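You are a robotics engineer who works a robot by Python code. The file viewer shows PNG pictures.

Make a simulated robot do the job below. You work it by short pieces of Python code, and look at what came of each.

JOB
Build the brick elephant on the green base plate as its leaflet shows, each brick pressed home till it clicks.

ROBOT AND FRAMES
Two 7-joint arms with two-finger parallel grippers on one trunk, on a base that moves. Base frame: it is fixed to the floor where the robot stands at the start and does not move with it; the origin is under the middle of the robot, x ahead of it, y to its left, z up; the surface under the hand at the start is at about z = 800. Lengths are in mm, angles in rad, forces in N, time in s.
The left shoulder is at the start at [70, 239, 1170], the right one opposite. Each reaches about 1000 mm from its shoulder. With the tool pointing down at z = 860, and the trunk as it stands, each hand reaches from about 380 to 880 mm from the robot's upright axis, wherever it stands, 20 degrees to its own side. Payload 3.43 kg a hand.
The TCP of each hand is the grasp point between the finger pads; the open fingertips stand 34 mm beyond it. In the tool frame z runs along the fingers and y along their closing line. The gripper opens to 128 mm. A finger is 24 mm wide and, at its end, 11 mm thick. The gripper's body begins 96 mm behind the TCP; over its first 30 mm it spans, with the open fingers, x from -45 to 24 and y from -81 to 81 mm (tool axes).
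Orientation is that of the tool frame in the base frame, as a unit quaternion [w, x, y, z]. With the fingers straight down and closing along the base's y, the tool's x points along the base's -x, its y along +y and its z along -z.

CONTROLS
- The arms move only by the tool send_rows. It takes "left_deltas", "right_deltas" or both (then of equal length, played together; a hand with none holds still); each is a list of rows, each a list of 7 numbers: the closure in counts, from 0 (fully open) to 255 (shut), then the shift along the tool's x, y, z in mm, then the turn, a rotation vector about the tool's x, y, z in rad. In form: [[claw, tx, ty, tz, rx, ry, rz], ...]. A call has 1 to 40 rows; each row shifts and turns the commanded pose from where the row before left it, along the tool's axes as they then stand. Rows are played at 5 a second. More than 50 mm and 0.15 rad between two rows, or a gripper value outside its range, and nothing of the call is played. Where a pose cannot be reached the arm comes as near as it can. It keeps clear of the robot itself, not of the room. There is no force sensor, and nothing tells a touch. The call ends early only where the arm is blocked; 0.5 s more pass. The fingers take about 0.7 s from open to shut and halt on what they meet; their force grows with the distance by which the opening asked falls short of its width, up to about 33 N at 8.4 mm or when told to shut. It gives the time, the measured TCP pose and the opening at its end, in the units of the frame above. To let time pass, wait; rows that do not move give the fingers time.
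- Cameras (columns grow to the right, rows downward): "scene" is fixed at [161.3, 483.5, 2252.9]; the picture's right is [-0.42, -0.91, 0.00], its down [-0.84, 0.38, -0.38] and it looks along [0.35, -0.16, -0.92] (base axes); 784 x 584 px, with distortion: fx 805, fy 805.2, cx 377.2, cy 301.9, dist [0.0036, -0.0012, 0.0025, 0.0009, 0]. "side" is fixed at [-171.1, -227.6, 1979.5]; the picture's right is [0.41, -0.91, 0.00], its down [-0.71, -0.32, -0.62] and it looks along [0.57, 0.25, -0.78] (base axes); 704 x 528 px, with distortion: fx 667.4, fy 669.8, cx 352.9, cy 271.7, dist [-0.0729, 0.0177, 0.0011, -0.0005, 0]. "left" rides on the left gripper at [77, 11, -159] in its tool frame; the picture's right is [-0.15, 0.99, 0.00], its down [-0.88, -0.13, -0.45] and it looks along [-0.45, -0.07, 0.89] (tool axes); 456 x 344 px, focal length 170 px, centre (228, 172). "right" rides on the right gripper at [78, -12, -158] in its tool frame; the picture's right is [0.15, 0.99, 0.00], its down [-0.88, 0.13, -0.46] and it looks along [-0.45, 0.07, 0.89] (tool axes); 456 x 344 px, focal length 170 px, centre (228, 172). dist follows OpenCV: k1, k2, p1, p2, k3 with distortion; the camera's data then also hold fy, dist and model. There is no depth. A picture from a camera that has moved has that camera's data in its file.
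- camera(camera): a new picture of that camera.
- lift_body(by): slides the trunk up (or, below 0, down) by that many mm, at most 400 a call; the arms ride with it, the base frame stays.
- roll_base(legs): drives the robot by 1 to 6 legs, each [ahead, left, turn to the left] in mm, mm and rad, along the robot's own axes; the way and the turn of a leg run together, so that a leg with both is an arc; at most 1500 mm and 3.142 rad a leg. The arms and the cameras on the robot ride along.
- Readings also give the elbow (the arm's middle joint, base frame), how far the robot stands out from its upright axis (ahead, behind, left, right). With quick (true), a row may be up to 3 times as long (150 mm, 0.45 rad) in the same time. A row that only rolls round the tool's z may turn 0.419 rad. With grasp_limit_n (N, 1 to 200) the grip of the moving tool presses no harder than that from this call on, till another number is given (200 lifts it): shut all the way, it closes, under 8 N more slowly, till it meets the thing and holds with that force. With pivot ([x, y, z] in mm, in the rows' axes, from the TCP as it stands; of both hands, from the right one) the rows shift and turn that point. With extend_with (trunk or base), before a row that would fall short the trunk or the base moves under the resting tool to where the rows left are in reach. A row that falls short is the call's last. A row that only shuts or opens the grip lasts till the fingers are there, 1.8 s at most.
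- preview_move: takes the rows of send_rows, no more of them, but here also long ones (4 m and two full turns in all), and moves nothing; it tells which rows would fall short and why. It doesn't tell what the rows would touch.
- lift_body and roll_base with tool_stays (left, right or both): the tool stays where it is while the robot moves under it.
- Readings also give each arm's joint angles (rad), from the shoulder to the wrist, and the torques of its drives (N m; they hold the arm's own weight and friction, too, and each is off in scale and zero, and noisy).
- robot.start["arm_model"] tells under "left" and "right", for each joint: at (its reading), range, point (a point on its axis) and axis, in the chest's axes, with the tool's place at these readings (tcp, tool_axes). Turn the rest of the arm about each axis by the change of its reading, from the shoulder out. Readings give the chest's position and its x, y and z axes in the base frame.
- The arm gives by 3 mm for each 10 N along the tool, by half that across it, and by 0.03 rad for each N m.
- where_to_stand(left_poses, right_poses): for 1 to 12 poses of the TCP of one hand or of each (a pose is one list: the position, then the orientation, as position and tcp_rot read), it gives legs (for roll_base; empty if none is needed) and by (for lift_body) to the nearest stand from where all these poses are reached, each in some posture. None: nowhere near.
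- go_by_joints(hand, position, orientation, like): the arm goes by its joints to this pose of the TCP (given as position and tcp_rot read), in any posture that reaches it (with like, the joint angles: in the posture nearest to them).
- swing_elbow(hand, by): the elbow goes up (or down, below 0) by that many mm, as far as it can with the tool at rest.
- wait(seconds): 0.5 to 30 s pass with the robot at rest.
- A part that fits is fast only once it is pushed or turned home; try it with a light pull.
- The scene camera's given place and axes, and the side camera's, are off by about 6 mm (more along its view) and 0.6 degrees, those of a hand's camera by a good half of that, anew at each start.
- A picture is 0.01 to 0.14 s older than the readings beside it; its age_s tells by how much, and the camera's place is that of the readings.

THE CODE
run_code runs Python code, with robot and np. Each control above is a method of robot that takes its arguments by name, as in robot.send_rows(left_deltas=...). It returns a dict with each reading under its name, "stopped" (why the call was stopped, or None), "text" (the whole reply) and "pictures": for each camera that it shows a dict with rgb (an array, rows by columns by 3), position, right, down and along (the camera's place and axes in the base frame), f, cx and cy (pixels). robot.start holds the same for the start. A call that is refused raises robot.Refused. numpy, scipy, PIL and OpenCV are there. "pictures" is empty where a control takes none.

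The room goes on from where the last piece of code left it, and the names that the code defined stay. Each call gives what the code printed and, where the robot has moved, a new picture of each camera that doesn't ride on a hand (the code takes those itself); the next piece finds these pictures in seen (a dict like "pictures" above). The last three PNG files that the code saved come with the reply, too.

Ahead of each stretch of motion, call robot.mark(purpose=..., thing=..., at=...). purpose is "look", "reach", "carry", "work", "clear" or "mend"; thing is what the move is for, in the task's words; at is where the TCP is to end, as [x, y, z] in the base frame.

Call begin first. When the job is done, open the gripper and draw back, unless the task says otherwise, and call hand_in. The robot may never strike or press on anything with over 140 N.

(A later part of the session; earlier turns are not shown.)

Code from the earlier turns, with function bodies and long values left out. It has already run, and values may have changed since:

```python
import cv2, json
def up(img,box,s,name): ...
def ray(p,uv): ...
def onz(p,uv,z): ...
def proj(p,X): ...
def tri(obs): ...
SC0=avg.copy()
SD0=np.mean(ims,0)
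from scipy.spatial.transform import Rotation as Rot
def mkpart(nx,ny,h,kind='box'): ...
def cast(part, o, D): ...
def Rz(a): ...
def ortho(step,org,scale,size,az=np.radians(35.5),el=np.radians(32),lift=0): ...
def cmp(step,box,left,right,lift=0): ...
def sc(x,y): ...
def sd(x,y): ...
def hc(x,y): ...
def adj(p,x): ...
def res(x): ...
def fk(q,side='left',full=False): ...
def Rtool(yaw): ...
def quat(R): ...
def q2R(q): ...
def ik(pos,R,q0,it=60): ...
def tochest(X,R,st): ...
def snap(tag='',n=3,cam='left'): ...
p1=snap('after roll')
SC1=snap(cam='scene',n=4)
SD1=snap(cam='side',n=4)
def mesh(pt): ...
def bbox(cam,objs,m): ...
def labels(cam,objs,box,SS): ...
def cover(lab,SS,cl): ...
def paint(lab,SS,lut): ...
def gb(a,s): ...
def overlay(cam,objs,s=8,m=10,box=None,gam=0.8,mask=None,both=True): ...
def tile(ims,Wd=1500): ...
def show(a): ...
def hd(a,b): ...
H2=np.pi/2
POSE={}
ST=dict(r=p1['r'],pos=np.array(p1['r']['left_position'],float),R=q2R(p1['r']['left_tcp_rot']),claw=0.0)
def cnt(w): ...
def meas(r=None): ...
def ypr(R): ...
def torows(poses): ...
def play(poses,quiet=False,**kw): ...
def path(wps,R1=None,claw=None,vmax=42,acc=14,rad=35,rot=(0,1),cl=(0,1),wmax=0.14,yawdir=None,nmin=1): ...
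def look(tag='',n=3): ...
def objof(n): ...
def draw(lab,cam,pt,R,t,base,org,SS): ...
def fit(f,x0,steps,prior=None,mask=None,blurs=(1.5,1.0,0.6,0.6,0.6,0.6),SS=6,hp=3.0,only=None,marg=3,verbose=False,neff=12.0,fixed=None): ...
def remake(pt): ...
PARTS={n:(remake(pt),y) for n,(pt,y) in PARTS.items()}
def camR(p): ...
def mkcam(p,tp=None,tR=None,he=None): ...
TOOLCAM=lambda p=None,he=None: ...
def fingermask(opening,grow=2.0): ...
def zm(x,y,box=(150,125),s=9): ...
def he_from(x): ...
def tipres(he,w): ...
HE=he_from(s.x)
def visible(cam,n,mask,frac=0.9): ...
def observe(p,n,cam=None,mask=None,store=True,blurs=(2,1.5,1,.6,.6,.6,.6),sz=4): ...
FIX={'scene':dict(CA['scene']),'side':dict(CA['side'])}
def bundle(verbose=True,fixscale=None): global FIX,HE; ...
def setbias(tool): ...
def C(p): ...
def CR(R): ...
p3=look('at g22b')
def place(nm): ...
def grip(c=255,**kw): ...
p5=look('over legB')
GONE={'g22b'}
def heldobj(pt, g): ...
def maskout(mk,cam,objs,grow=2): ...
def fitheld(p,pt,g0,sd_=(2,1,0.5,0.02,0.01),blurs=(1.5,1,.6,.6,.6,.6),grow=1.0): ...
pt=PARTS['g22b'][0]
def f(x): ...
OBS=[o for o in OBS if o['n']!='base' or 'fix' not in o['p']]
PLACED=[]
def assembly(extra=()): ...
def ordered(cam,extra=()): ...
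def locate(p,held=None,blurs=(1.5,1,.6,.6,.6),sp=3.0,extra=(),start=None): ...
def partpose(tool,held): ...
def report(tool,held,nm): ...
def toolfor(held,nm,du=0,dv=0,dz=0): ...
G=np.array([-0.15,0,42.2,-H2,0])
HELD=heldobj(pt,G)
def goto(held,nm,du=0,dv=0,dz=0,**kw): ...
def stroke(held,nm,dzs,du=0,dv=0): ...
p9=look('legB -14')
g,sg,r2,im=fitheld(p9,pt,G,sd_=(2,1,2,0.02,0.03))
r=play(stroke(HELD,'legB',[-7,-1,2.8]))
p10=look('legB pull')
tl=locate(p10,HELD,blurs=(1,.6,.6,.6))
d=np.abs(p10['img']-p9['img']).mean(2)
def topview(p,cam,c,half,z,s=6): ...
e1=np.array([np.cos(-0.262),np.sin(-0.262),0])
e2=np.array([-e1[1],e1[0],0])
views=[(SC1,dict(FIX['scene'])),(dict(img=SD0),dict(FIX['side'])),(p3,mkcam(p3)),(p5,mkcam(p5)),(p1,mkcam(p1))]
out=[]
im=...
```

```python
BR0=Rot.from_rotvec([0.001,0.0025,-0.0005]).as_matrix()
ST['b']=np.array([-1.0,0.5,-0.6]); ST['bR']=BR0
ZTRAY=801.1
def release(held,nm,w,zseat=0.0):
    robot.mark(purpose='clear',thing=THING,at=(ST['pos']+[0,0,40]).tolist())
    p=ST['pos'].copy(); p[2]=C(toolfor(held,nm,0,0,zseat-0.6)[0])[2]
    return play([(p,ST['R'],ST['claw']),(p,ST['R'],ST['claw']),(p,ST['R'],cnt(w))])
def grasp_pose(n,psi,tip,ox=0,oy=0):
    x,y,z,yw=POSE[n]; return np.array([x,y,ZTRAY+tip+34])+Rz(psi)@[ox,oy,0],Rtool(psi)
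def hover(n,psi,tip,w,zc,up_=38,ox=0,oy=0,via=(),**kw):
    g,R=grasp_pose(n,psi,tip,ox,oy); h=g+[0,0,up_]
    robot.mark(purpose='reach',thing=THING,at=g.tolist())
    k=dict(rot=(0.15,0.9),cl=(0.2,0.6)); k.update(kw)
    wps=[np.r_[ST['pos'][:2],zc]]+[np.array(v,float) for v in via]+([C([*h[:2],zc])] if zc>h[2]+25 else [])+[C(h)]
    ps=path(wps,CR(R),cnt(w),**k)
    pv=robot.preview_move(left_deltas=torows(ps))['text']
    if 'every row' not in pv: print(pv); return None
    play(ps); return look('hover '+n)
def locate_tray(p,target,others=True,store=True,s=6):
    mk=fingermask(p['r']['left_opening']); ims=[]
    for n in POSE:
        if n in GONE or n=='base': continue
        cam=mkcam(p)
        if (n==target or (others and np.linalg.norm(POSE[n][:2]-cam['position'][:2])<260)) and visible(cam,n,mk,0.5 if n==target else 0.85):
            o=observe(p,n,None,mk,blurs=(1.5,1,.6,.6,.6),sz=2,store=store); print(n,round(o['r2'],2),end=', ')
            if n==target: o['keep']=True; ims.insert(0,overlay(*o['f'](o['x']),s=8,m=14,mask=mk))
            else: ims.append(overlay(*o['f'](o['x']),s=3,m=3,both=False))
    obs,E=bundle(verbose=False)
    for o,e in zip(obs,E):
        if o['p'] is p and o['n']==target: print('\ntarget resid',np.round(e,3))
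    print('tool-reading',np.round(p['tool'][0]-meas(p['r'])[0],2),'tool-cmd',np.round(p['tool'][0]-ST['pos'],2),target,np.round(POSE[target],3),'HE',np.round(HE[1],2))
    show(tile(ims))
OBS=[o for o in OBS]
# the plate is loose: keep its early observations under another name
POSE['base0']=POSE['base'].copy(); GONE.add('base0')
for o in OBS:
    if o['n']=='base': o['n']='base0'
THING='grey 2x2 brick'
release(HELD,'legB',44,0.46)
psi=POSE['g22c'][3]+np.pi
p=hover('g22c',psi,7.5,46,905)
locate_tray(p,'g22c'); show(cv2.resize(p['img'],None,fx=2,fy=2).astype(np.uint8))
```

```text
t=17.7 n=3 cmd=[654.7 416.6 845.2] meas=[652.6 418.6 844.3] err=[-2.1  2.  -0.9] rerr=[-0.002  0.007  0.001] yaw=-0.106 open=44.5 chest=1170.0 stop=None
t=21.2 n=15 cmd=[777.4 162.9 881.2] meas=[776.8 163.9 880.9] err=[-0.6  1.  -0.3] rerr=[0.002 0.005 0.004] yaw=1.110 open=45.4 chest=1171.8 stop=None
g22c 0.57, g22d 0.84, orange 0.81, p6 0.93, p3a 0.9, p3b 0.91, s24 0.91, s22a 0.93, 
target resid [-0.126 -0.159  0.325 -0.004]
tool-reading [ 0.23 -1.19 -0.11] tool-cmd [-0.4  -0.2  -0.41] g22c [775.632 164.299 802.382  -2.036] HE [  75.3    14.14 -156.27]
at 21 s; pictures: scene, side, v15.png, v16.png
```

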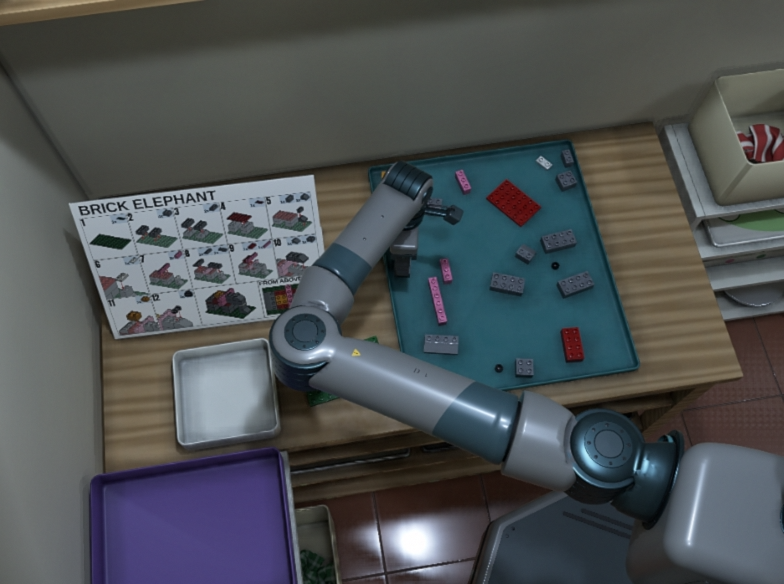

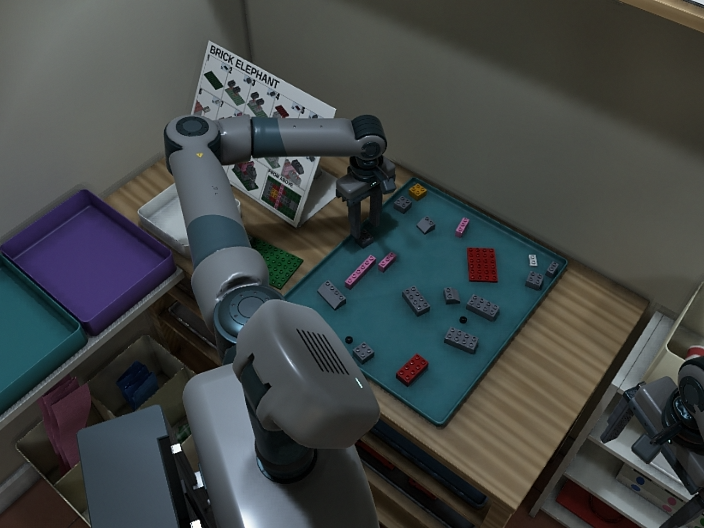

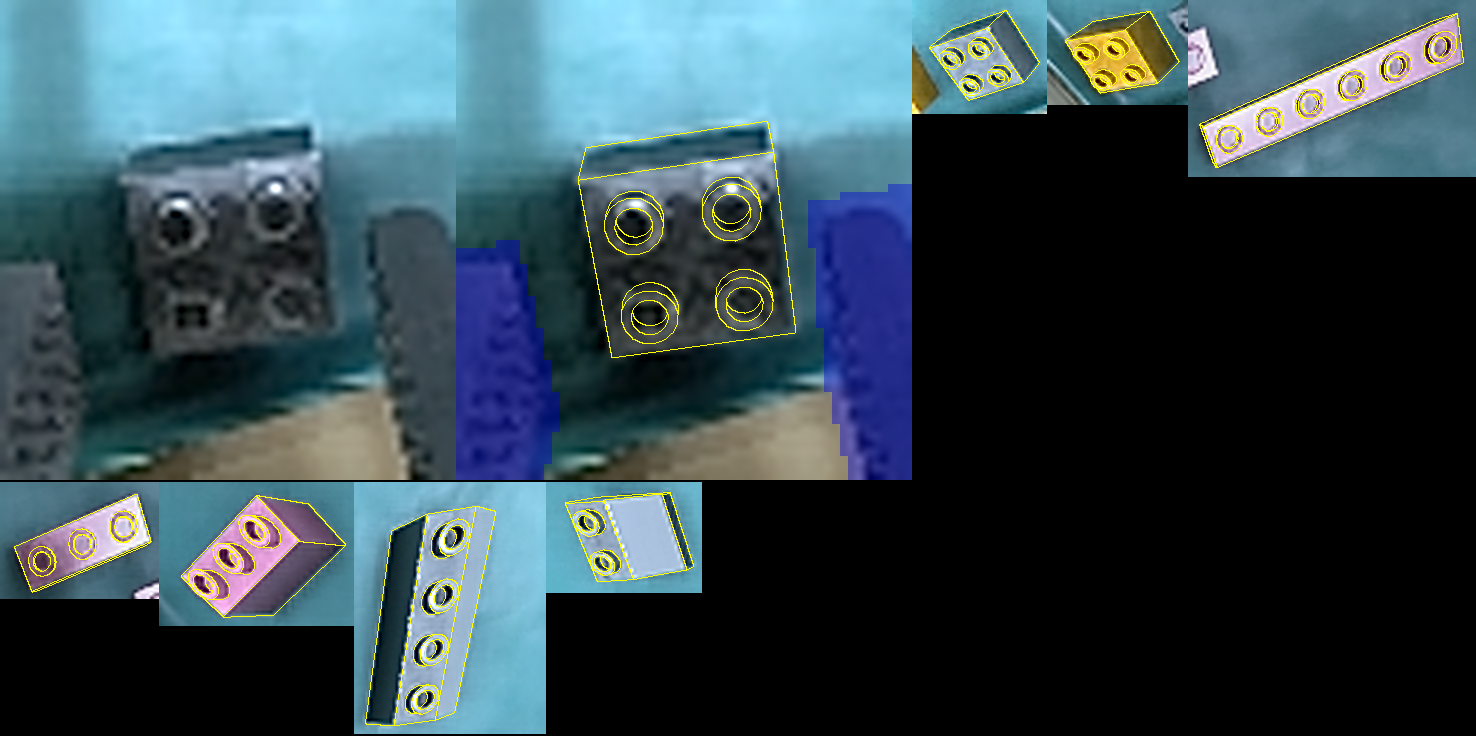

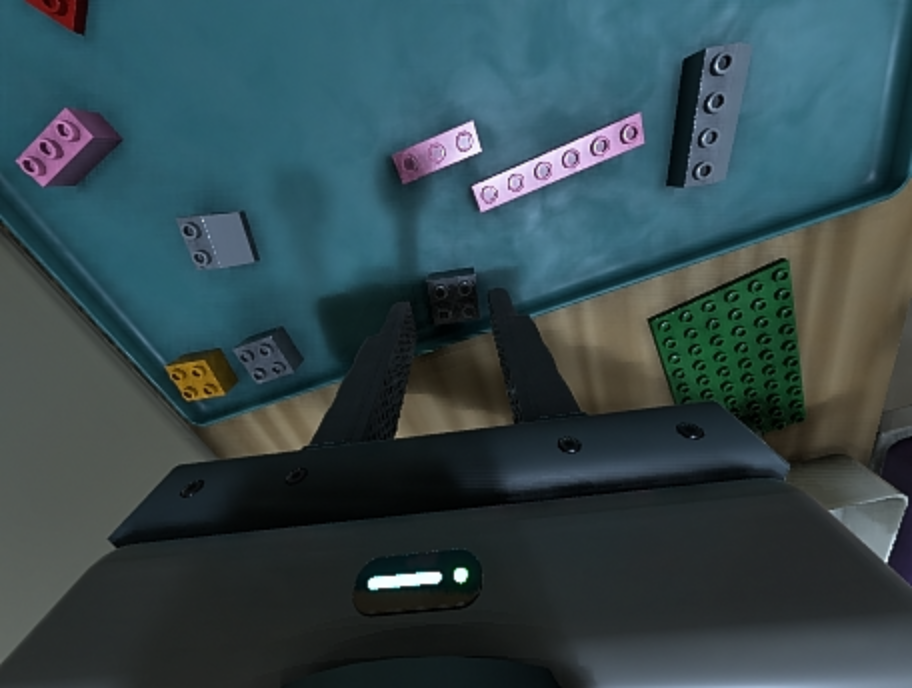

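```python
def grasp_pose(n,psi,tip,ox=0,oy=0):
    x,y,z,yw=POSE[n]; return np.array([x,y,z+tip+34])+Rz(psi)@[ox,oy,0],Rtool(psi)
def softbias(tool,k=0.7):
    ST['b']=(1-k)*ST['b']+k*(tool[0]-ST['pos'])
    rv=Rot.from_matrix(tool[1]@ST['R'].T).as_rotvec(); r0=Rot.from_matrix(BR0).as_rotvec()
    ST['bR']=Rot.from_rotvec(r0+np.array([.2,.2,.5])*(rv-r0)).as_matrix()
def take(n,psi,tip,p,ox=0,oy=0,yrel=None,**kw):
    global G,HELD,PTH
    softbias(p['tool']); g,R=grasp_pose(n,psi,tip,ox,oy); PTH=PARTS[n][0]
    play(path([C([g[0],g[1],min(g[2]+22,p['tool'][0][2]-8)]),C(g)],CR(R),vmax=16,acc=7,rot=(0,0.5)))
    grip(**kw); GONE.add(n)
    q=look('gripped '+n); mk=fingermask(q['r']['left_opening']); k=0
    for m in POSE:
        cam=mkcam(q)
        if m not in GONE and m!='base' and np.linalg.norm(POSE[m][:2]-cam['position'][:2])<200 and visible(cam,m,mk,0.9):
            observe(q,m,None,mk,blurs=(1,.6,.6,.6),sz=2); k+=1
    if k: bundle(verbose=False)
    tl=q.get('tool') or meas(q['r']); print(k,'parts; tool-reading',np.round(tl[0]-meas(q['r'])[0],2),'tool-target',np.round(tl[0]-g,2),np.round(ypr(tl[1])[1],4))
    yr=np.round((POSE[n][3]-psi)/H2)*H2 if yrel is None else yrel
    d=Rz(-psi)@(POSE[n][:3]-tl[0]); g0=[d[0],0,-d[2],yr,0]
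    G,sg,r2,im=fitheld(q,PTH,g0,sd_=(0.7,0.4,0.05,0.01,0.003)); print('held',np.round(g0,3),'->',np.round(G,3),np.round(sg,2),round(r2,2)); HELD=heldobj(PTH,G); show(im)
    return q
def rehome(p,tl):
    # the plate is loose: move its stored pose so that the located tool agrees with the reading
    tp,tR=meas(p['r']); dy=ypr(tR)[0]-ypr(tl[1])[0]; Rd=Rz(dy); b=POSE['base']
    new=tp+Rd@(b[:3]-tl[0]); print('plate moved',np.round(new[:2]-b[:2],2),round(dy,4)); b[:2]=new[:2]; b[3]+=dy
    p['tool']=(np.r_[tp[:2],tl[0][2]],Rd@tl[1]); return p['tool']
def carry(nm,zc,dz=12,du=0,dv=0,via=(),**kw):
    tp,R=toolfor(HELD,nm,du,dv,dz); robot.mark(purpose='carry',thing=THING,at=toolfor(HELD,nm)[0].tolist())
    ST['bR']=BR0; k=dict(rot=(0.15,0.85)); k.update(kw)
    ps=path([np.r_[ST['pos'][:2],min(zc,ST['pos'][2]+k.pop('lift',60))]]+[np.array(v,float) for v in via]+[C([*tp[:2],zc]),C(tp)],CR(R),**k)
    pv=robot.preview_move(left_deltas=torows(ps))['text']
    if 'every row' not in pv: print(pv); return None
    play(ps); return look('over '+nm)
def check(p,nm,home=False,refit=False,blurs=(1,.6,.6,.6),pic=True):
    global G,HELD
    if refit:
        g,sg,r2,im=fitheld(p,PTH,G,sd_=(0.5,0.3,0.05,0.008,0.003),blurs=(1,.6,.6,.6)); print('held now',np.round(g,3),np.round(sg,2),round(r2,2)); G=g; HELD=heldobj(PTH,G)
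    tl=locate(p,HELD,blurs=(2.5,2,1.5,1,.6,.6,.6) if home else blurs)
    if home: tl=rehome(p,tl)
    o=report(tl,HELD,nm); print('tool-cmd',np.round(tl[0]-ST['pos'],2))
    if pic:
        cam=mkcam(p); objs,_=ordered(cam); t,R=partpose(tl,HELD); show(overlay(cam,objs+[(PTH,R,t)],s=5,m=6))
    return o
def symyaw(nm,psi_target):
    # choose the equivalent heading of the held part that makes the tool end at psi_target
    global G,HELD
    a=place(nm)[1]; want=np.round((a-psi_target)/H2)*H2; d=want-np.round(G[3]/H2)*H2; k=int(round(d/H2))%4
    assert k==0 or (PTH['kind']!='slope' and (k==2 or PTH['nx']==PTH['ny'])),k
    G[3]+=d; HELD=heldobj(PTH,G)
q=take('g22c',psi,7.5,p)
symyaw('legA',-0.11)
p=carry('legA',900,dz=27,dv=-2)
check(p,'legA',home=True,refit=True)
```

```text
t=22.5 n=5 cmd=[776.2 164.3 844.4] meas=[773.9 165.1 844.4] err=[-2.3  0.8  0. ] rerr=[0.003 0.004 0.002] yaw=1.106 open=45.4 chest=1171.8 stop=None
t=23.2 n=1 cmd=[776.2 164.3 844.4] meas=[774.1 165.1 844.2] err=[-2.1  0.8 -0.2] rerr=[-0.     0.005  0.002] yaw=1.106 open=30.3 chest=1171.8 stop=None
5 parts; tool-reading [ 0.78 -0.74  0.25] tool-target [-0.75  0.06  0.57] [-0.0014  0.0021]
held [ 0.309  0.    41.734 -3.142  0.   ] -> [ 0.859  0.116 41.732 -3.141 -0.001] [0.18 0.19 0.05 0.01 0.  ] 0.45
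t=27.0 n=16 cmd=[619.1 420.7 873.2] meas=[618.4 420.6 872.3] err=[-0.7 -0.1 -0.9] rerr=[-0.001  0.002  0.002] yaw=-0.106 open=30.3 chest=1165.4 stop=None
held now [ 1.078  0.069 41.731 -1.57  -0.   ] [0.19 0.21 0.05 0.01 0.  ] 0.39
locate: tool-reading [-0.65  1.98 -0.02] [ 0.0001  0.0003 -0.0029] sd [0.13 0.13 0.2 ] r2 0.77 last [-0.    0.03  0.04]
plate moved [ 0.84 -1.94] 0.0029
legA off (u,v,z) [-1.68 -2.74 26.59] tilt u,v, yaw [ 0.0003 -0.0019 -0.0006]
tool-cmd [-0.71 -0.06 -0.88]
at 27 s; pictures: scene, side, v17.png, v18.png
```

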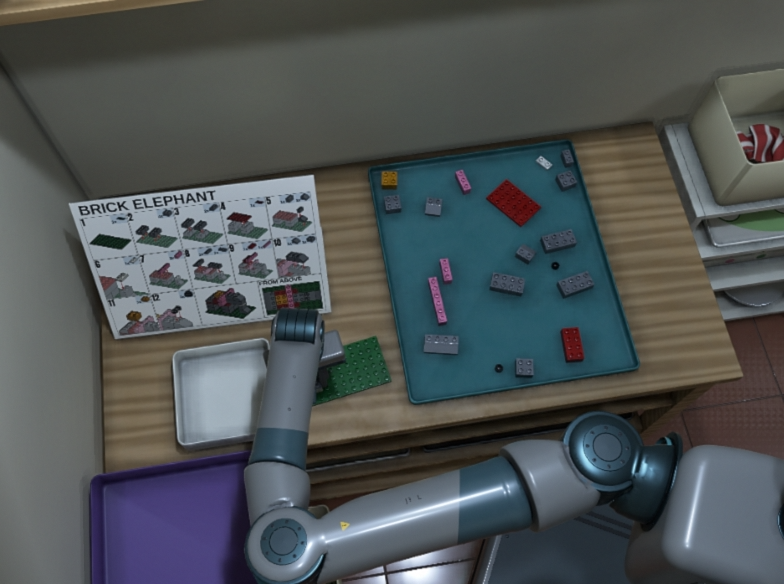

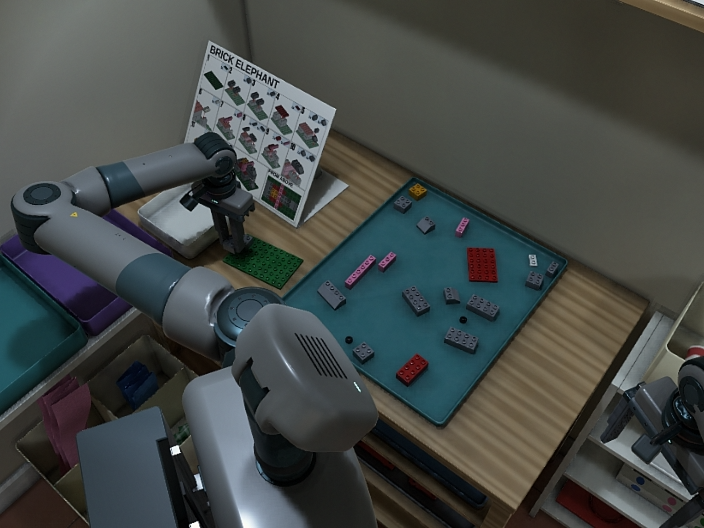

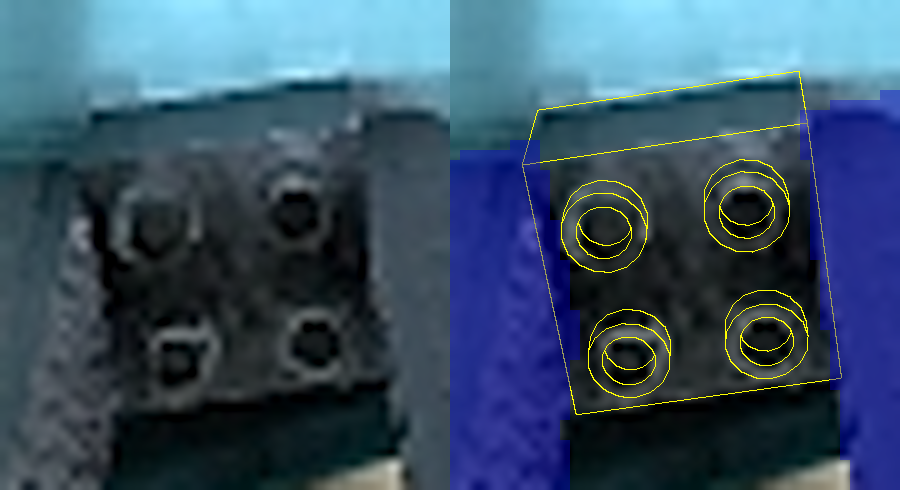

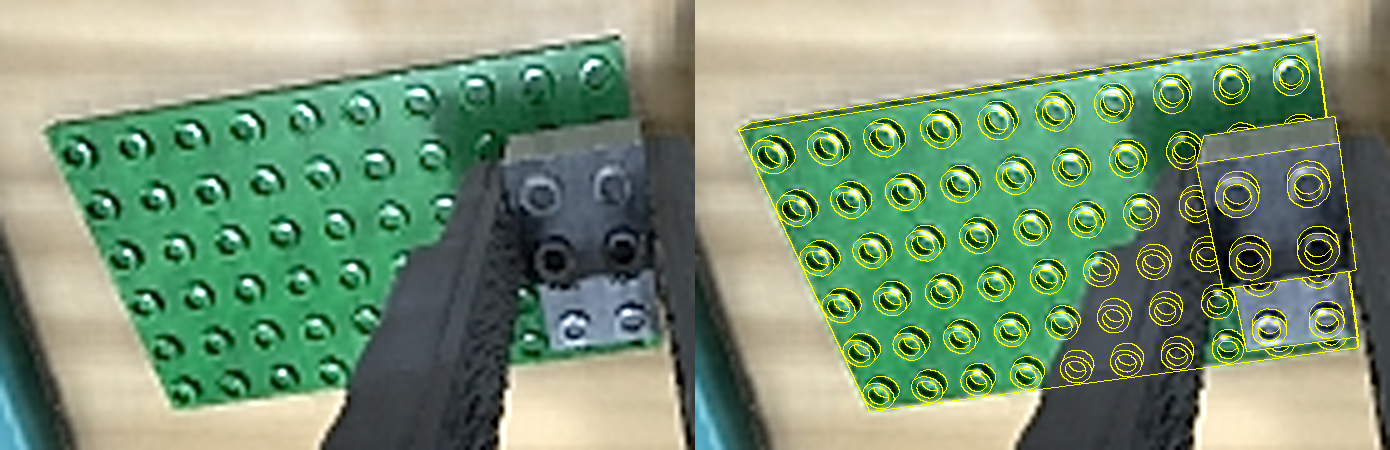

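```python
def lower(nm,p,dz=6.5,du=0,dv=0,du0=None,dv0=None):
    softbias(p['tool'],0.9); du0=du if du0 is None else du0; dv0=dv if dv0 is None else dv0
    now=(Rz(POSE['base'][3]).T@(partpose(p['tool'],HELD)[0]-place(nm)[0]))[2]
    a,R=toolfor(HELD,nm,du0,dv0,now-min(3,(now-dz)*0.3)); b,_=toolfor(HELD,nm,du,dv,dz)
    play(path([C(a),C(b)],CR(R),vmax=9,acc=4.5,rot=(0,0.5),rad=3)); return look('low '+nm)
p=lower('legA',p,dv=-0.9,dv0=-2); o=check(p,'legA',refit=True)
```

```text
t=28.3 n=5 cmd=[620.8 418.7 853. ] meas=[617.6 417.9 852.7] err=[-3.2 -0.8 -0.3] rerr=[-0.002  0.     0.   ] yaw=-0.106 open=30.3 chest=1165.4 stop=None
held now [ 1.029  0.128 41.733 -1.569 -0.001] [0.17 0.18 0.05 0.01 0.  ] 0.44
locate: tool-reading [ 1.53  1.09 -0.17] [-0.0003  0.0005  0.0005] sd [0.11 0.11 0.19] r2 0.77 last [0.   0.03 0.02]
legA off (u,v,z) [-0.21 -1.82  6.83] tilt u,v, yaw [ 0.0024 -0.0022  0.0007]
tool-cmd [-1.64  0.28 -0.51]
at 28 s; pictures: scene, side, v19.png
```

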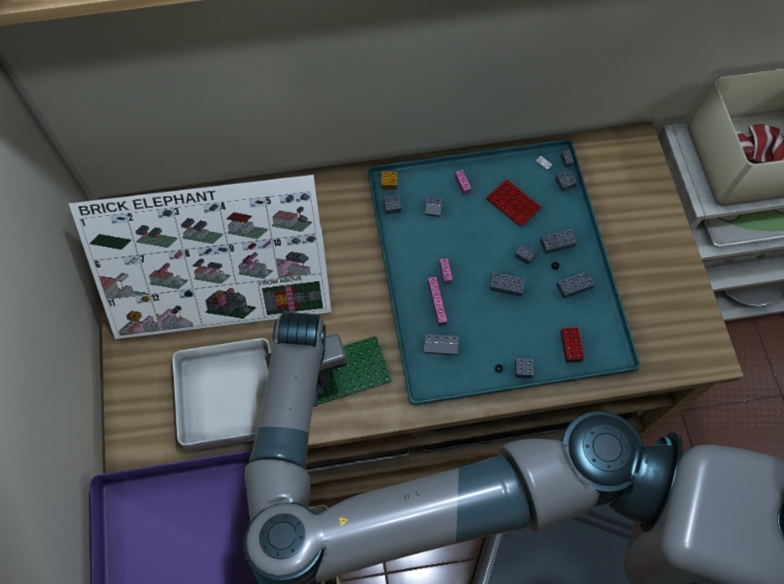

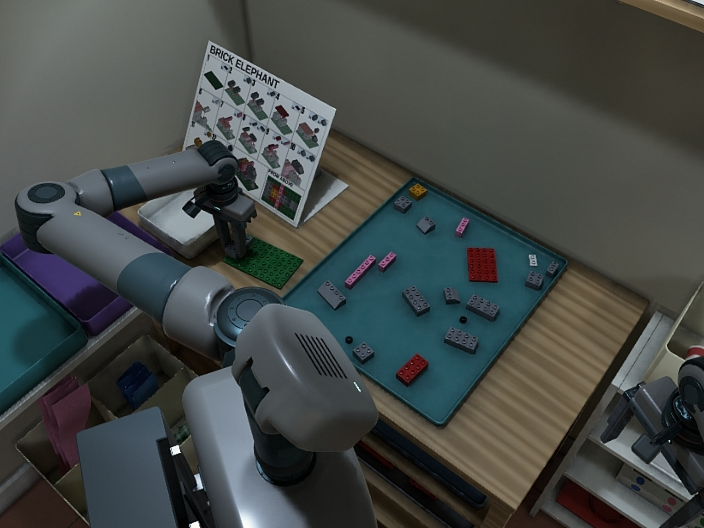

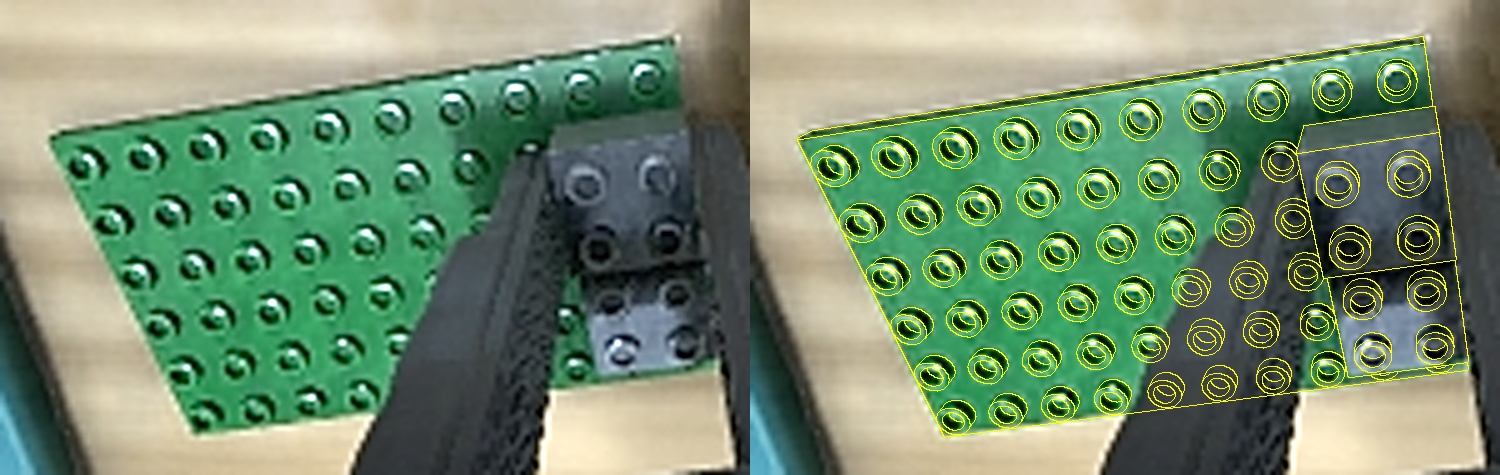

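```python
def press(nm,p,depth=12,du=0,dv=0,top=6.3):
    softbias(p['tool'],1.0)
    robot.mark(purpose='work',thing=THING,at=toolfor(HELD,nm)[0].tolist())
    zs=[top,top-1,top-2.6,1.5,-1.5]+list(np.linspace(-1.5,-depth,int(np.ceil((depth-1.5)/4))+1)[1:])
    r=play(stroke(HELD,nm,zs,du,dv)); print(r['left_joint torques']); return look('pressed '+nm)
p=press('legA',p); o=check(p,'legA',refit=True)
```

```text
t=30.3 n=8 cmd=[622.6 418.2 834.2] meas=[621.5 418.1 845.9] err=[-1.1 -0.1 11.7] rerr=[ 0.    -0.001  0.   ] yaw=-0.106 open=30.3 chest=1164.0 stop=None
[-6.56, -0.59, 1.07, 0.08, 0.28, 0.22, 0.07]
held now [ 0.898  0.115 41.734 -1.568 -0.001] [0.2  0.18 0.05 0.01 0.  ] 0.31
locate: tool-reading [-0.26  0.57 -0.42] [0.0002 0.001  0.0028] sd [0.1  0.1  0.17] r2 0.79 last [0.   0.02 0.02]
legA off (u,v,z) [-0.19  0.16 -0.21] tilt u,v, yaw [0.0018 0.0002 0.0036]
tool-cmd [-1.4   0.46 11.28]
at 30 s; pictures: scene, side, v20.png
```

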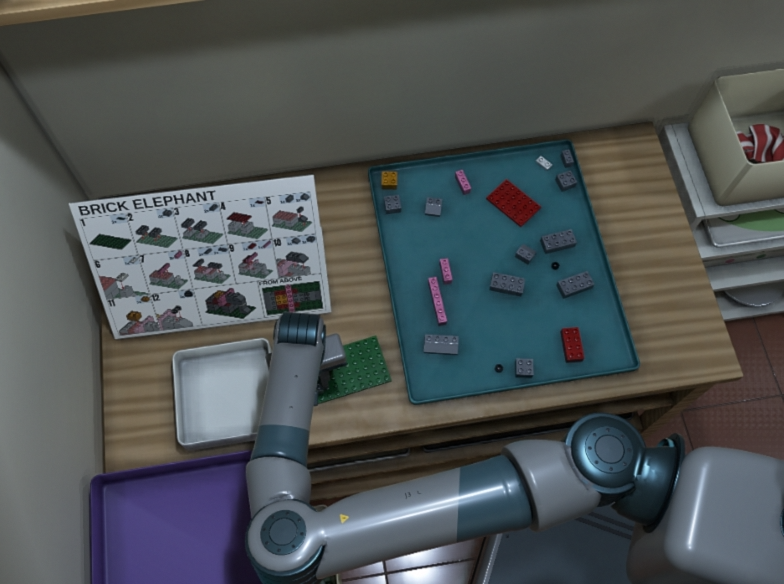

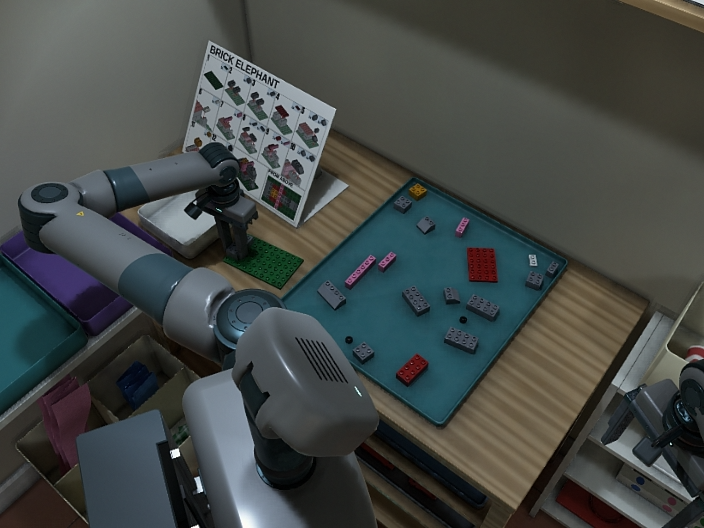

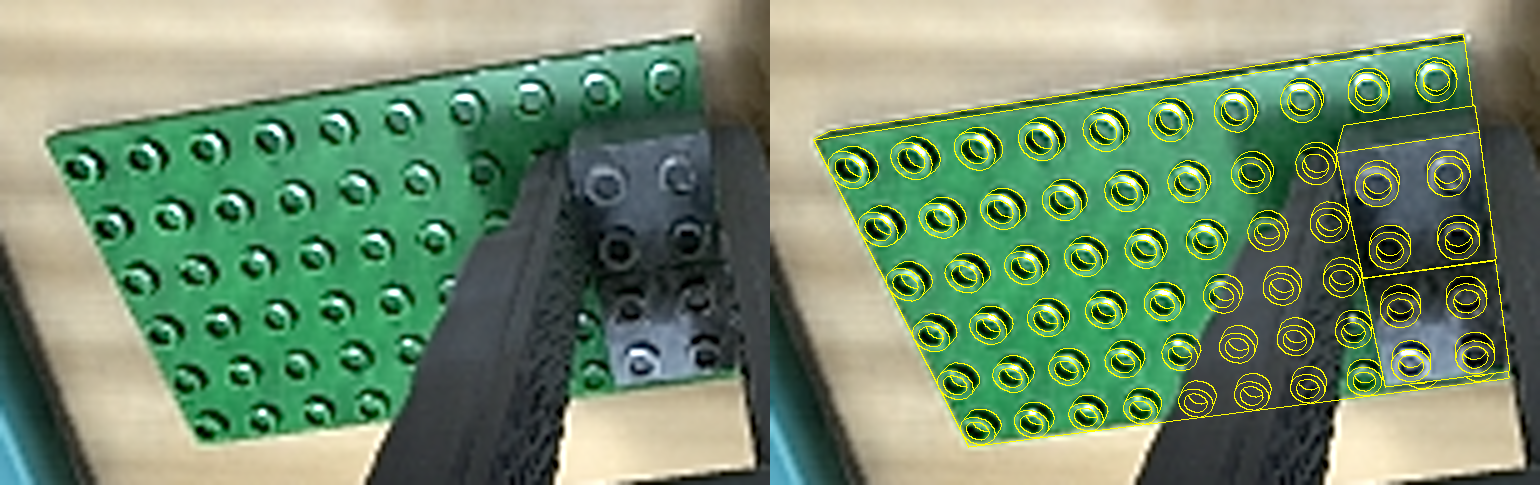

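```python
def flow(a,b,m):
    ga,gb_=[np.clip(x['img'].mean(2)*1.5,0,255).astype(np.uint8) for x in(a,b)]
    pts=cv2.goodFeaturesToTrack(ga,120,0.03,4,mask=m.astype(np.uint8))
    if pts is None: return np.zeros(1)
    q,st,_=cv2.calcOpticalFlowPyrLK(ga,gb_,pts,None,winSize=(9,9),maxLevel=1); return np.linalg.norm((q-pts)[st[:,0]>0,0],axis=1)
def pull(nm,p,o,by=2.2):
    z=o[0][2]; deep=C(toolfor(HELD,nm)[0])[2]-ST['pos'][2]
    base=ST['pos'].copy(); z0=C(toolfor(HELD,nm,0,0,z)[0])[2]
    r=play([(np.r_[base[:2],zz],ST['R'],ST['claw']) for zz in((base[2]+z0)/2,z0-1,z0+by)]); q=look('pull '+nm)
    cam=mkcam(p); lab=labels(cam,ordered(cam)[0],(0,0,456,344),1)>0
    inside=cv2.erode((lab&(p['mk']>0)).astype(np.uint8),np.ones((5,5),np.uint8))>0
    outside=(cv2.dilate(lab.astype(np.uint8),np.ones((21,21),np.uint8))==0)&(cv2.erode(p['mk'],np.ones((15,15),np.uint8))>0)
    fi,fo=flow(p,q,inside),flow(p,q,outside)
    print('pull: model moved in picture %.2f (90%%: %.2f) px, room %.2f px'%(np.median(fi),np.percentile(fi,90),np.median(fo)),r['left_joint torques'])
    ok=np.median(fi)<0.2 and np.median(fo)>3*np.median(fi)
    if not ok: show(np.clip(cv2.resize(np.abs(q['img']-p['img']).mean(2),None,fx=2,fy=2)*6,0,255).astype(np.uint8))
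    return ok
def rehome(p,tl,k=0.5):
    tp,tR=meas(p['r']); tp=k*tp+(1-k)*(ST['pos']+[-1.0,0.4,-0.5]); dy=ypr(tR)[0]-ypr(tl[1])[0]; Rd=Rz(dy); b=POSE['base']
    new=tp+Rd@(b[:3]-tl[0]); print('plate moved',np.round(new[:2]-b[:2],2),round(dy,4)); b[:2]=new[:2]; b[3]+=dy
    p['tool']=(np.r_[tp[:2],tl[0][2]],Rd@tl[1]); return p['tool']
ok=pull('legA',p,o)
if ok:
    PLACED.append('legA'); release(HELD,'legA',44,o[0][2]); ST['b']=np.array([-1.0,0.4,-0.5]); ST['bR']=BR0
    psi=POSE['g22d'][3]+np.pi
    p=hover('g22d',psi,7.5,43,905,via=[(750,230,905)])
    locate_tray(p,'g22d')
```

```text
t=31.4 n=3 cmd=[622.6 418.2 848.2] meas=[620.2 417.7 847.8] err=[-2.4 -0.5 -0.4] rerr=[ 0.    -0.001  0.   ] yaw=-0.106 open=30.3 chest=1163.7 stop=None
pull: model moved in picture 0.04 (90%: 0.10) px, room 0.52 px [-6.34, 2.45, 8.65, -0.04, 0.05, -0.07, 0.11]
t=32.5 n=3 cmd=[622.6 418.2 845.4] meas=[621.3 418.8 844.7] err=[-1.3  0.6 -0.7] rerr=[-0.002  0.001  0.002] yaw=-0.104 open=44.0 chest=1163.9 stop=None
t=36.3 n=17 cmd=[916.1 122.1 882.7] meas=[913.8 123.7 881.4] err=[-2.3  1.6 -1.3] rerr=[-0.002  0.003  0.002] yaw=1.297 open=43.1 chest=1165.1 stop=None
g22d 0.56, p6 0.93, p3a 0.92, p3b 0.9, s22a 0.77, 
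target resid [ 0.108 -0.551  1.036 -0.006]
tool-reading [ 0.65 -0.59  0.52] tool-cmd [-1.67  0.98 -0.8 ] g22d [914.585 122.699 803.056  -1.847] HE [  75.37   13.95 -156.78]
at 36 s; pictures: scene, side, v21.png
```

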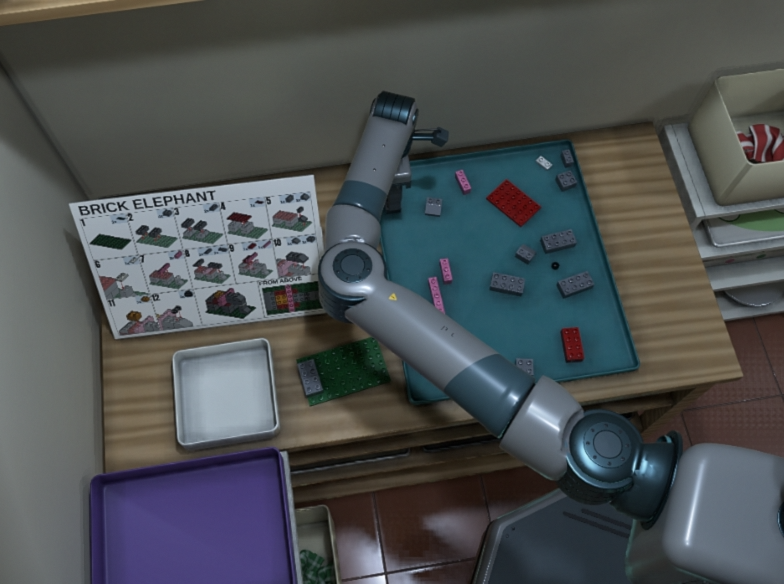

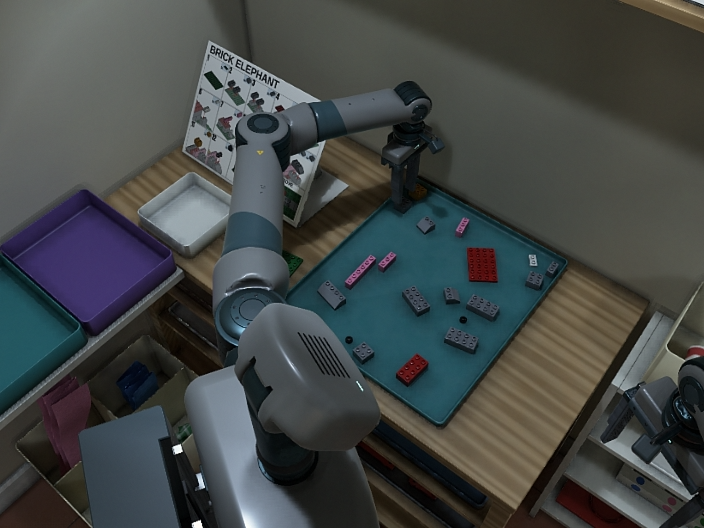

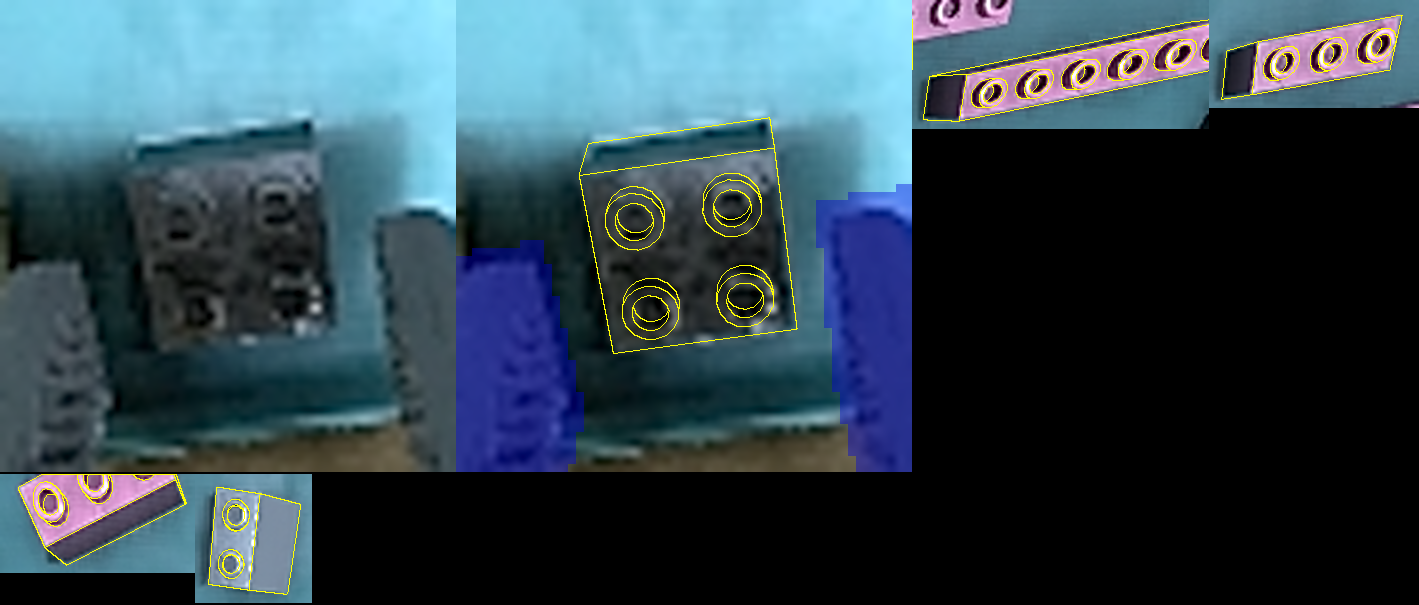

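```python
def enh(img,box,s,lo=20,hi=130):
    x0,y0,x1,y1=box; im=cv2.resize(img[y0:y1,x0:x1],None,fx=s,fy=s,interpolation=cv2.INTER_CUBIC); return (np.clip((im-lo)/(hi-lo),0,1)*255).astype(np.uint8)
show(tile([enh(SC0,(0,0,160,220),4),enh(SD0,(200,0,360,160),4)]))
show(enh(p['img'],(0,0,456,344),3,0,150))
show(tile([enh(SC0,(560,60,784,200),4),enh(SD1['img'],(540,220,704,400),4)]))
```

```text
at 36 s; pictures: v22.png, v23.png, v24.png
```

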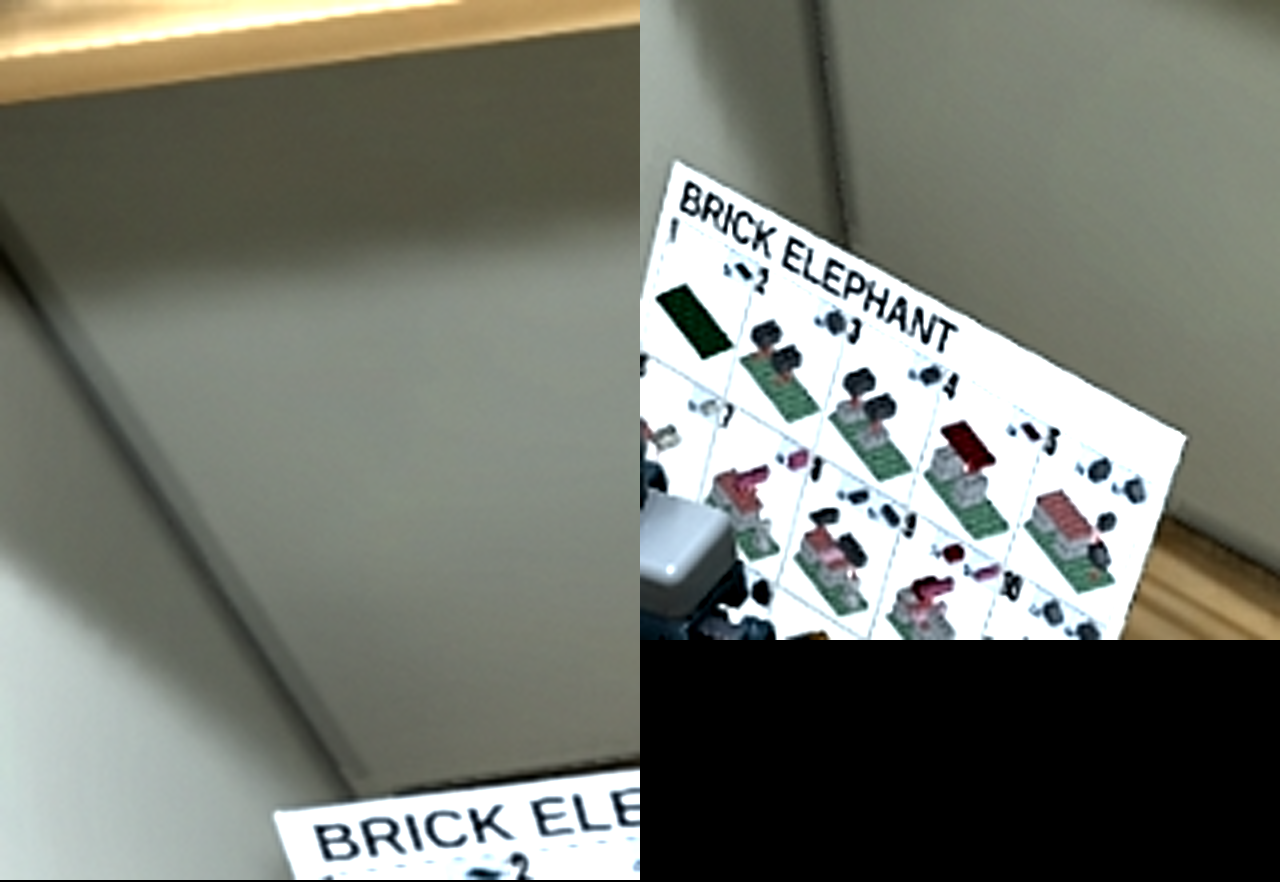

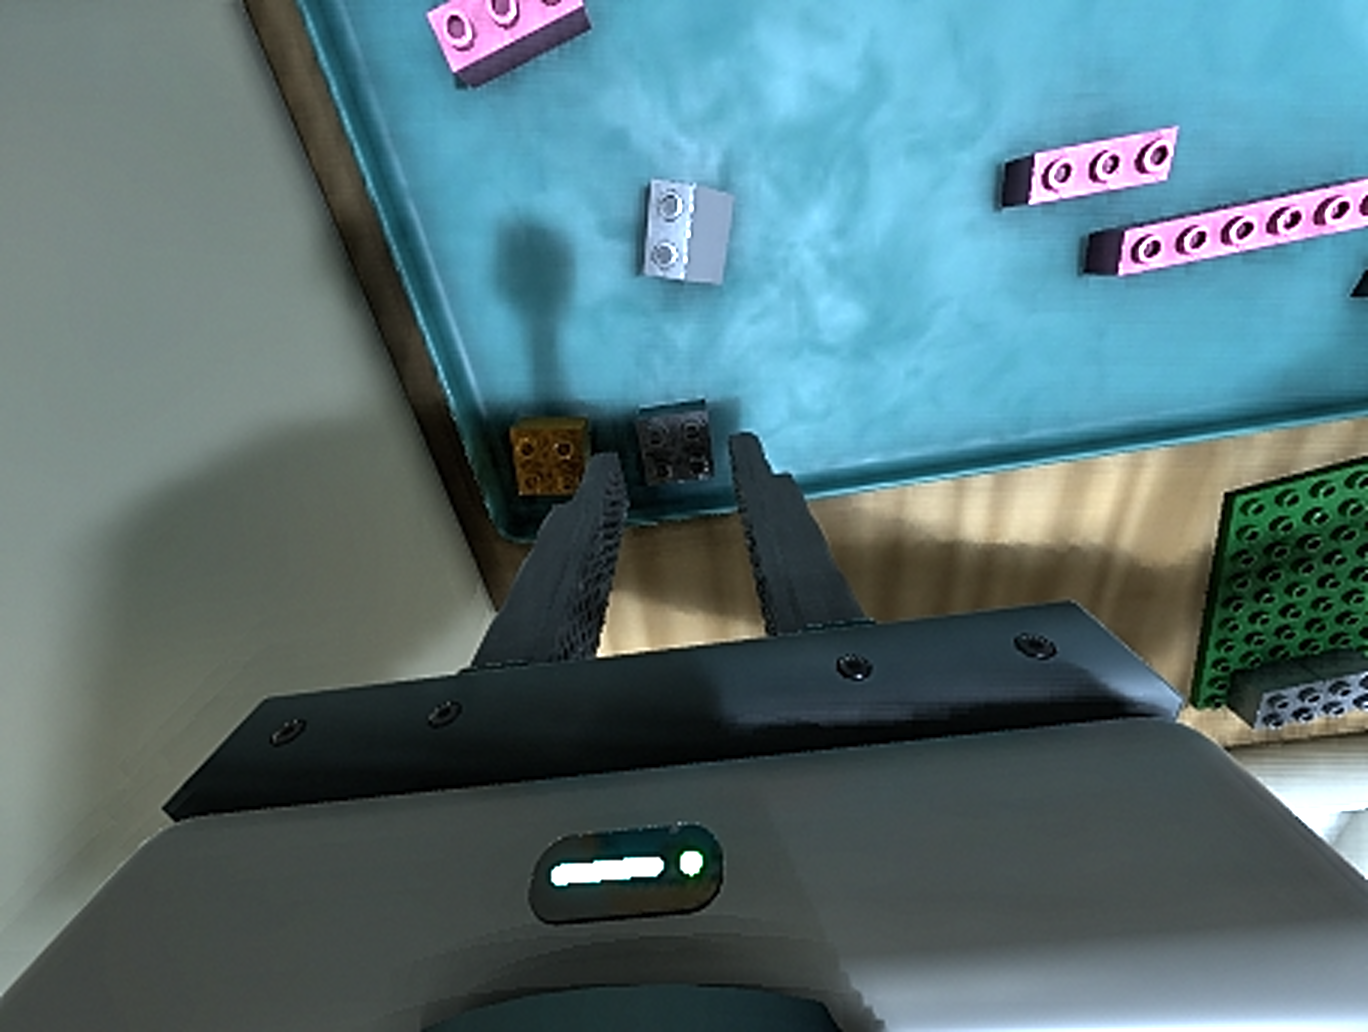

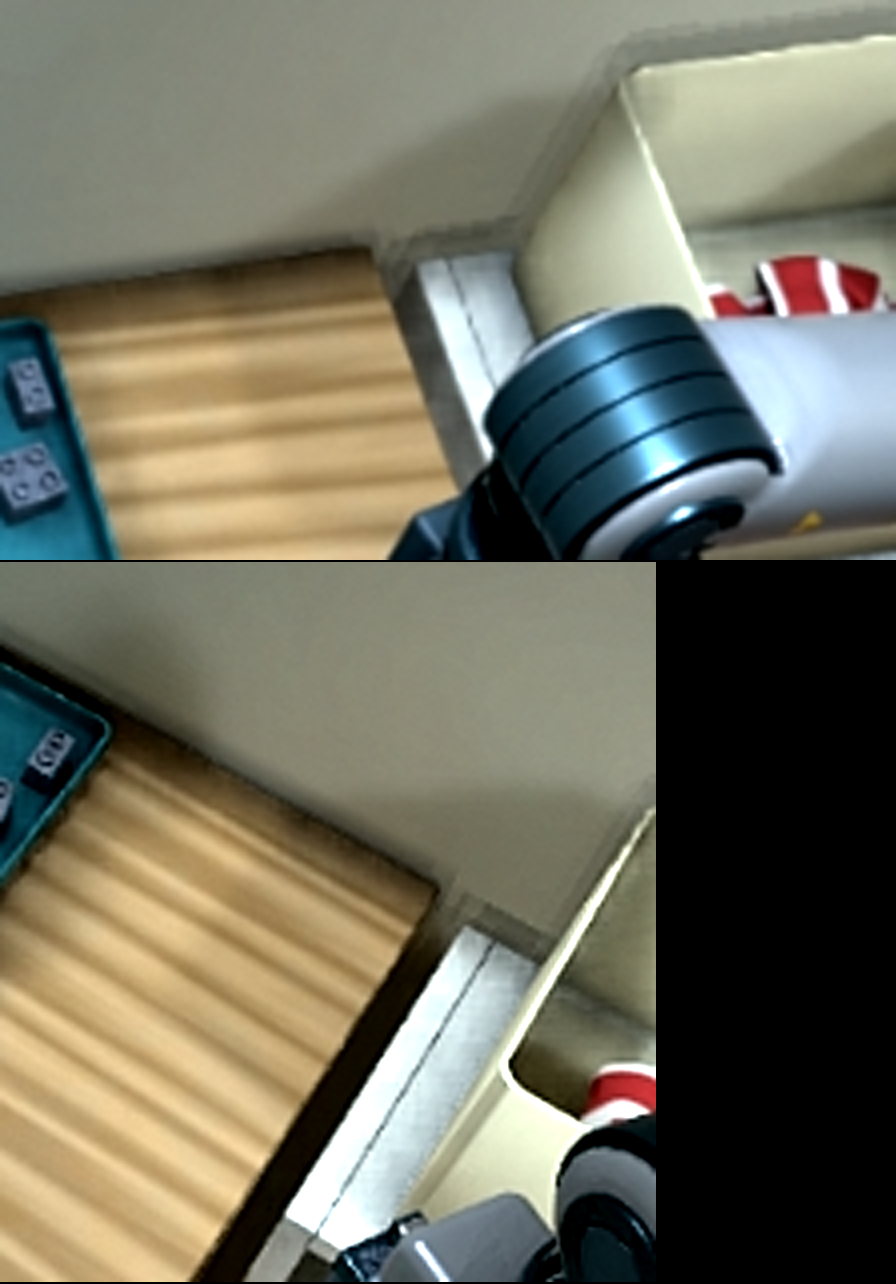

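```python
def ee(X): X=np.atleast_2d(X); return np.round(np.c_[X@e1,X@e2,X[:,2]],1)
cam=mkcam(p)
print('table back',ee(onz(cam,[hc(243,0),hc(400,370),hc(497,610)],801)))
print('rim outer',ee(onz(cam,[hc(296,0),hc(440,380),hc(497,530),hc(800,503),hc(1368,413)],816)))
print('scene table back',ee(onz(FIX['scene'],[(560+372/4,60+248/4),(560,60+295/4)],801)),ee(onz(FIX['side'],[(540+438/4,220+(888-562)/4)],801)))
print('scene rim',ee(onz(FIX['scene'],[sc(1000,48),sc(1066,80),sc(1120,240),sc(1398,1160)],816)))
def plane(c,a,b):
    n=np.cross(ray(c,a)[0],ray(c,b)[0]); return n,n@c['position']
n1,d1=plane(FIX['scene'],(0/4,245/4),(345/4,780/4)); n2,d2=plane(FIX['side'],(200+(812-640)/4,0),(200+(846-640)/4,240/4))
for z in(850,1000,1150):
    print('room corner',ee(np.linalg.solve([n1,n2,[0,0,1]],[d1,d2,z])))
for n in['orange','g12','g22e','white','p3b','s22a','redpl']: print(n,ee(POSE[n][:3]),round(POSE[n][3]+0.262,3))
```

```text
table back [[973.1 178.4 801. ]
 [971.  305.2 801. ]
 [971.4 442.2 801. ]]
rim outer [[947.7 187.6 816. ]
 [947.2 310.4 816. ]
 [946.9 384.9 816. ]
 [797.5 394.5 816. ]
 [543.9 391.1 816. ]]
scene table back [[ 971.1 -237.6  801. ]
 [ 973.1  -31.4  801. ]] [[ 972.6 -237.8  801. ]]
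scene rim [[950.1 -21.7 816. ]
 [930.  -45.3 816. ]
 [849.7 -47.7 816. ]
 [442.  -48.  816. ]]
room corner [[973.2 976.9 850. ]]
room corner [[ 968.8  974.1 1000. ]]
room corner [[ 964.4  971.3 1150. ]]
orange [[909.5 352.5 803.1]] -1.74
g12 [[903.  -26.1 803.1]] 4.756
g22e [[850.2 -10.2 803.1]] -1.361
white [[903.7  22.8 803.1]] -0.932
p3b [[880.7 202.5 803.1]] 4.908
s22a [[833.3 273.2 803.1]] -3.436
redpl [[819.6 107.4 803.1]] -2.51
at 36 s; pictures: none, as the robot has not moved
```

```python
q=take('g22d',psi,7.5,p)
symyaw('legD',-0.11); ST['b']=np.array([-1.0,0.4,-0.5])
p=carry('legD',900,dz=12,via=[(730,195,900)],rot=(0.25,0.88))
o=check(p,'legD',home=True,refit=True)
```

```text
t=38.0 n=5 cmd=[916.1 121.9 845.3] meas=[914.8 122.2 844.7] err=[-1.3  0.3 -0.6] rerr=[-0.004  0.002  0.003] yaw=1.297 open=43.1 chest=1165.1 stop=None
t=38.8 n=1 cmd=[916.1 121.9 845.3] meas=[915.3 122.3 845.1] err=[-0.8  0.4 -0.2] rerr=[-0.002  0.003  0.003] yaw=1.297 open=30.4 chest=1165.1 stop=None
2 parts; tool-reading [ 0.25 -0.07 -0.34] tool-target [ 0.97 -0.47  0.21] [-0.0028 -0.    ]
held [ 0.149  0.    41.548 -3.142  0.   ] -> [ 0.897  0.377 41.545 -3.141 -0.   ] [0.25 0.19 0.05 0.01 0.  ] 0.32
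t=43.1 n=19 cmd=[647.3 350.8 858.6] meas=[645.1 351.2 858.9] err=[-2.2  0.4  0.3] rerr=[0.003 0.002 0.002] yaw=-0.102 open=30.4 chest=1165.2 stop=None
held now [ 0.964  0.227 41.546 -1.572 -0.   ] [0.2  0.23 0.05 0.01 0.  ] 0.36
locate: tool-reading [ 0.64 -0.75 -0.37] [-0.0005 -0.0004  0.005 ] sd [0.11 0.1  0.2 ] r2 0.54 last [0.01 0.   0.  ]
plate moved [-0.05  0.84] -0.005
legD off (u,v,z) [ 0.92 -0.34 12.43] tilt u,v, yaw [0.0004 0.0016 0.0064]
tool-cmd [-1.58  0.38 -0.07]
at 43 s; pictures: scene, side, v25.png, v26.png
```

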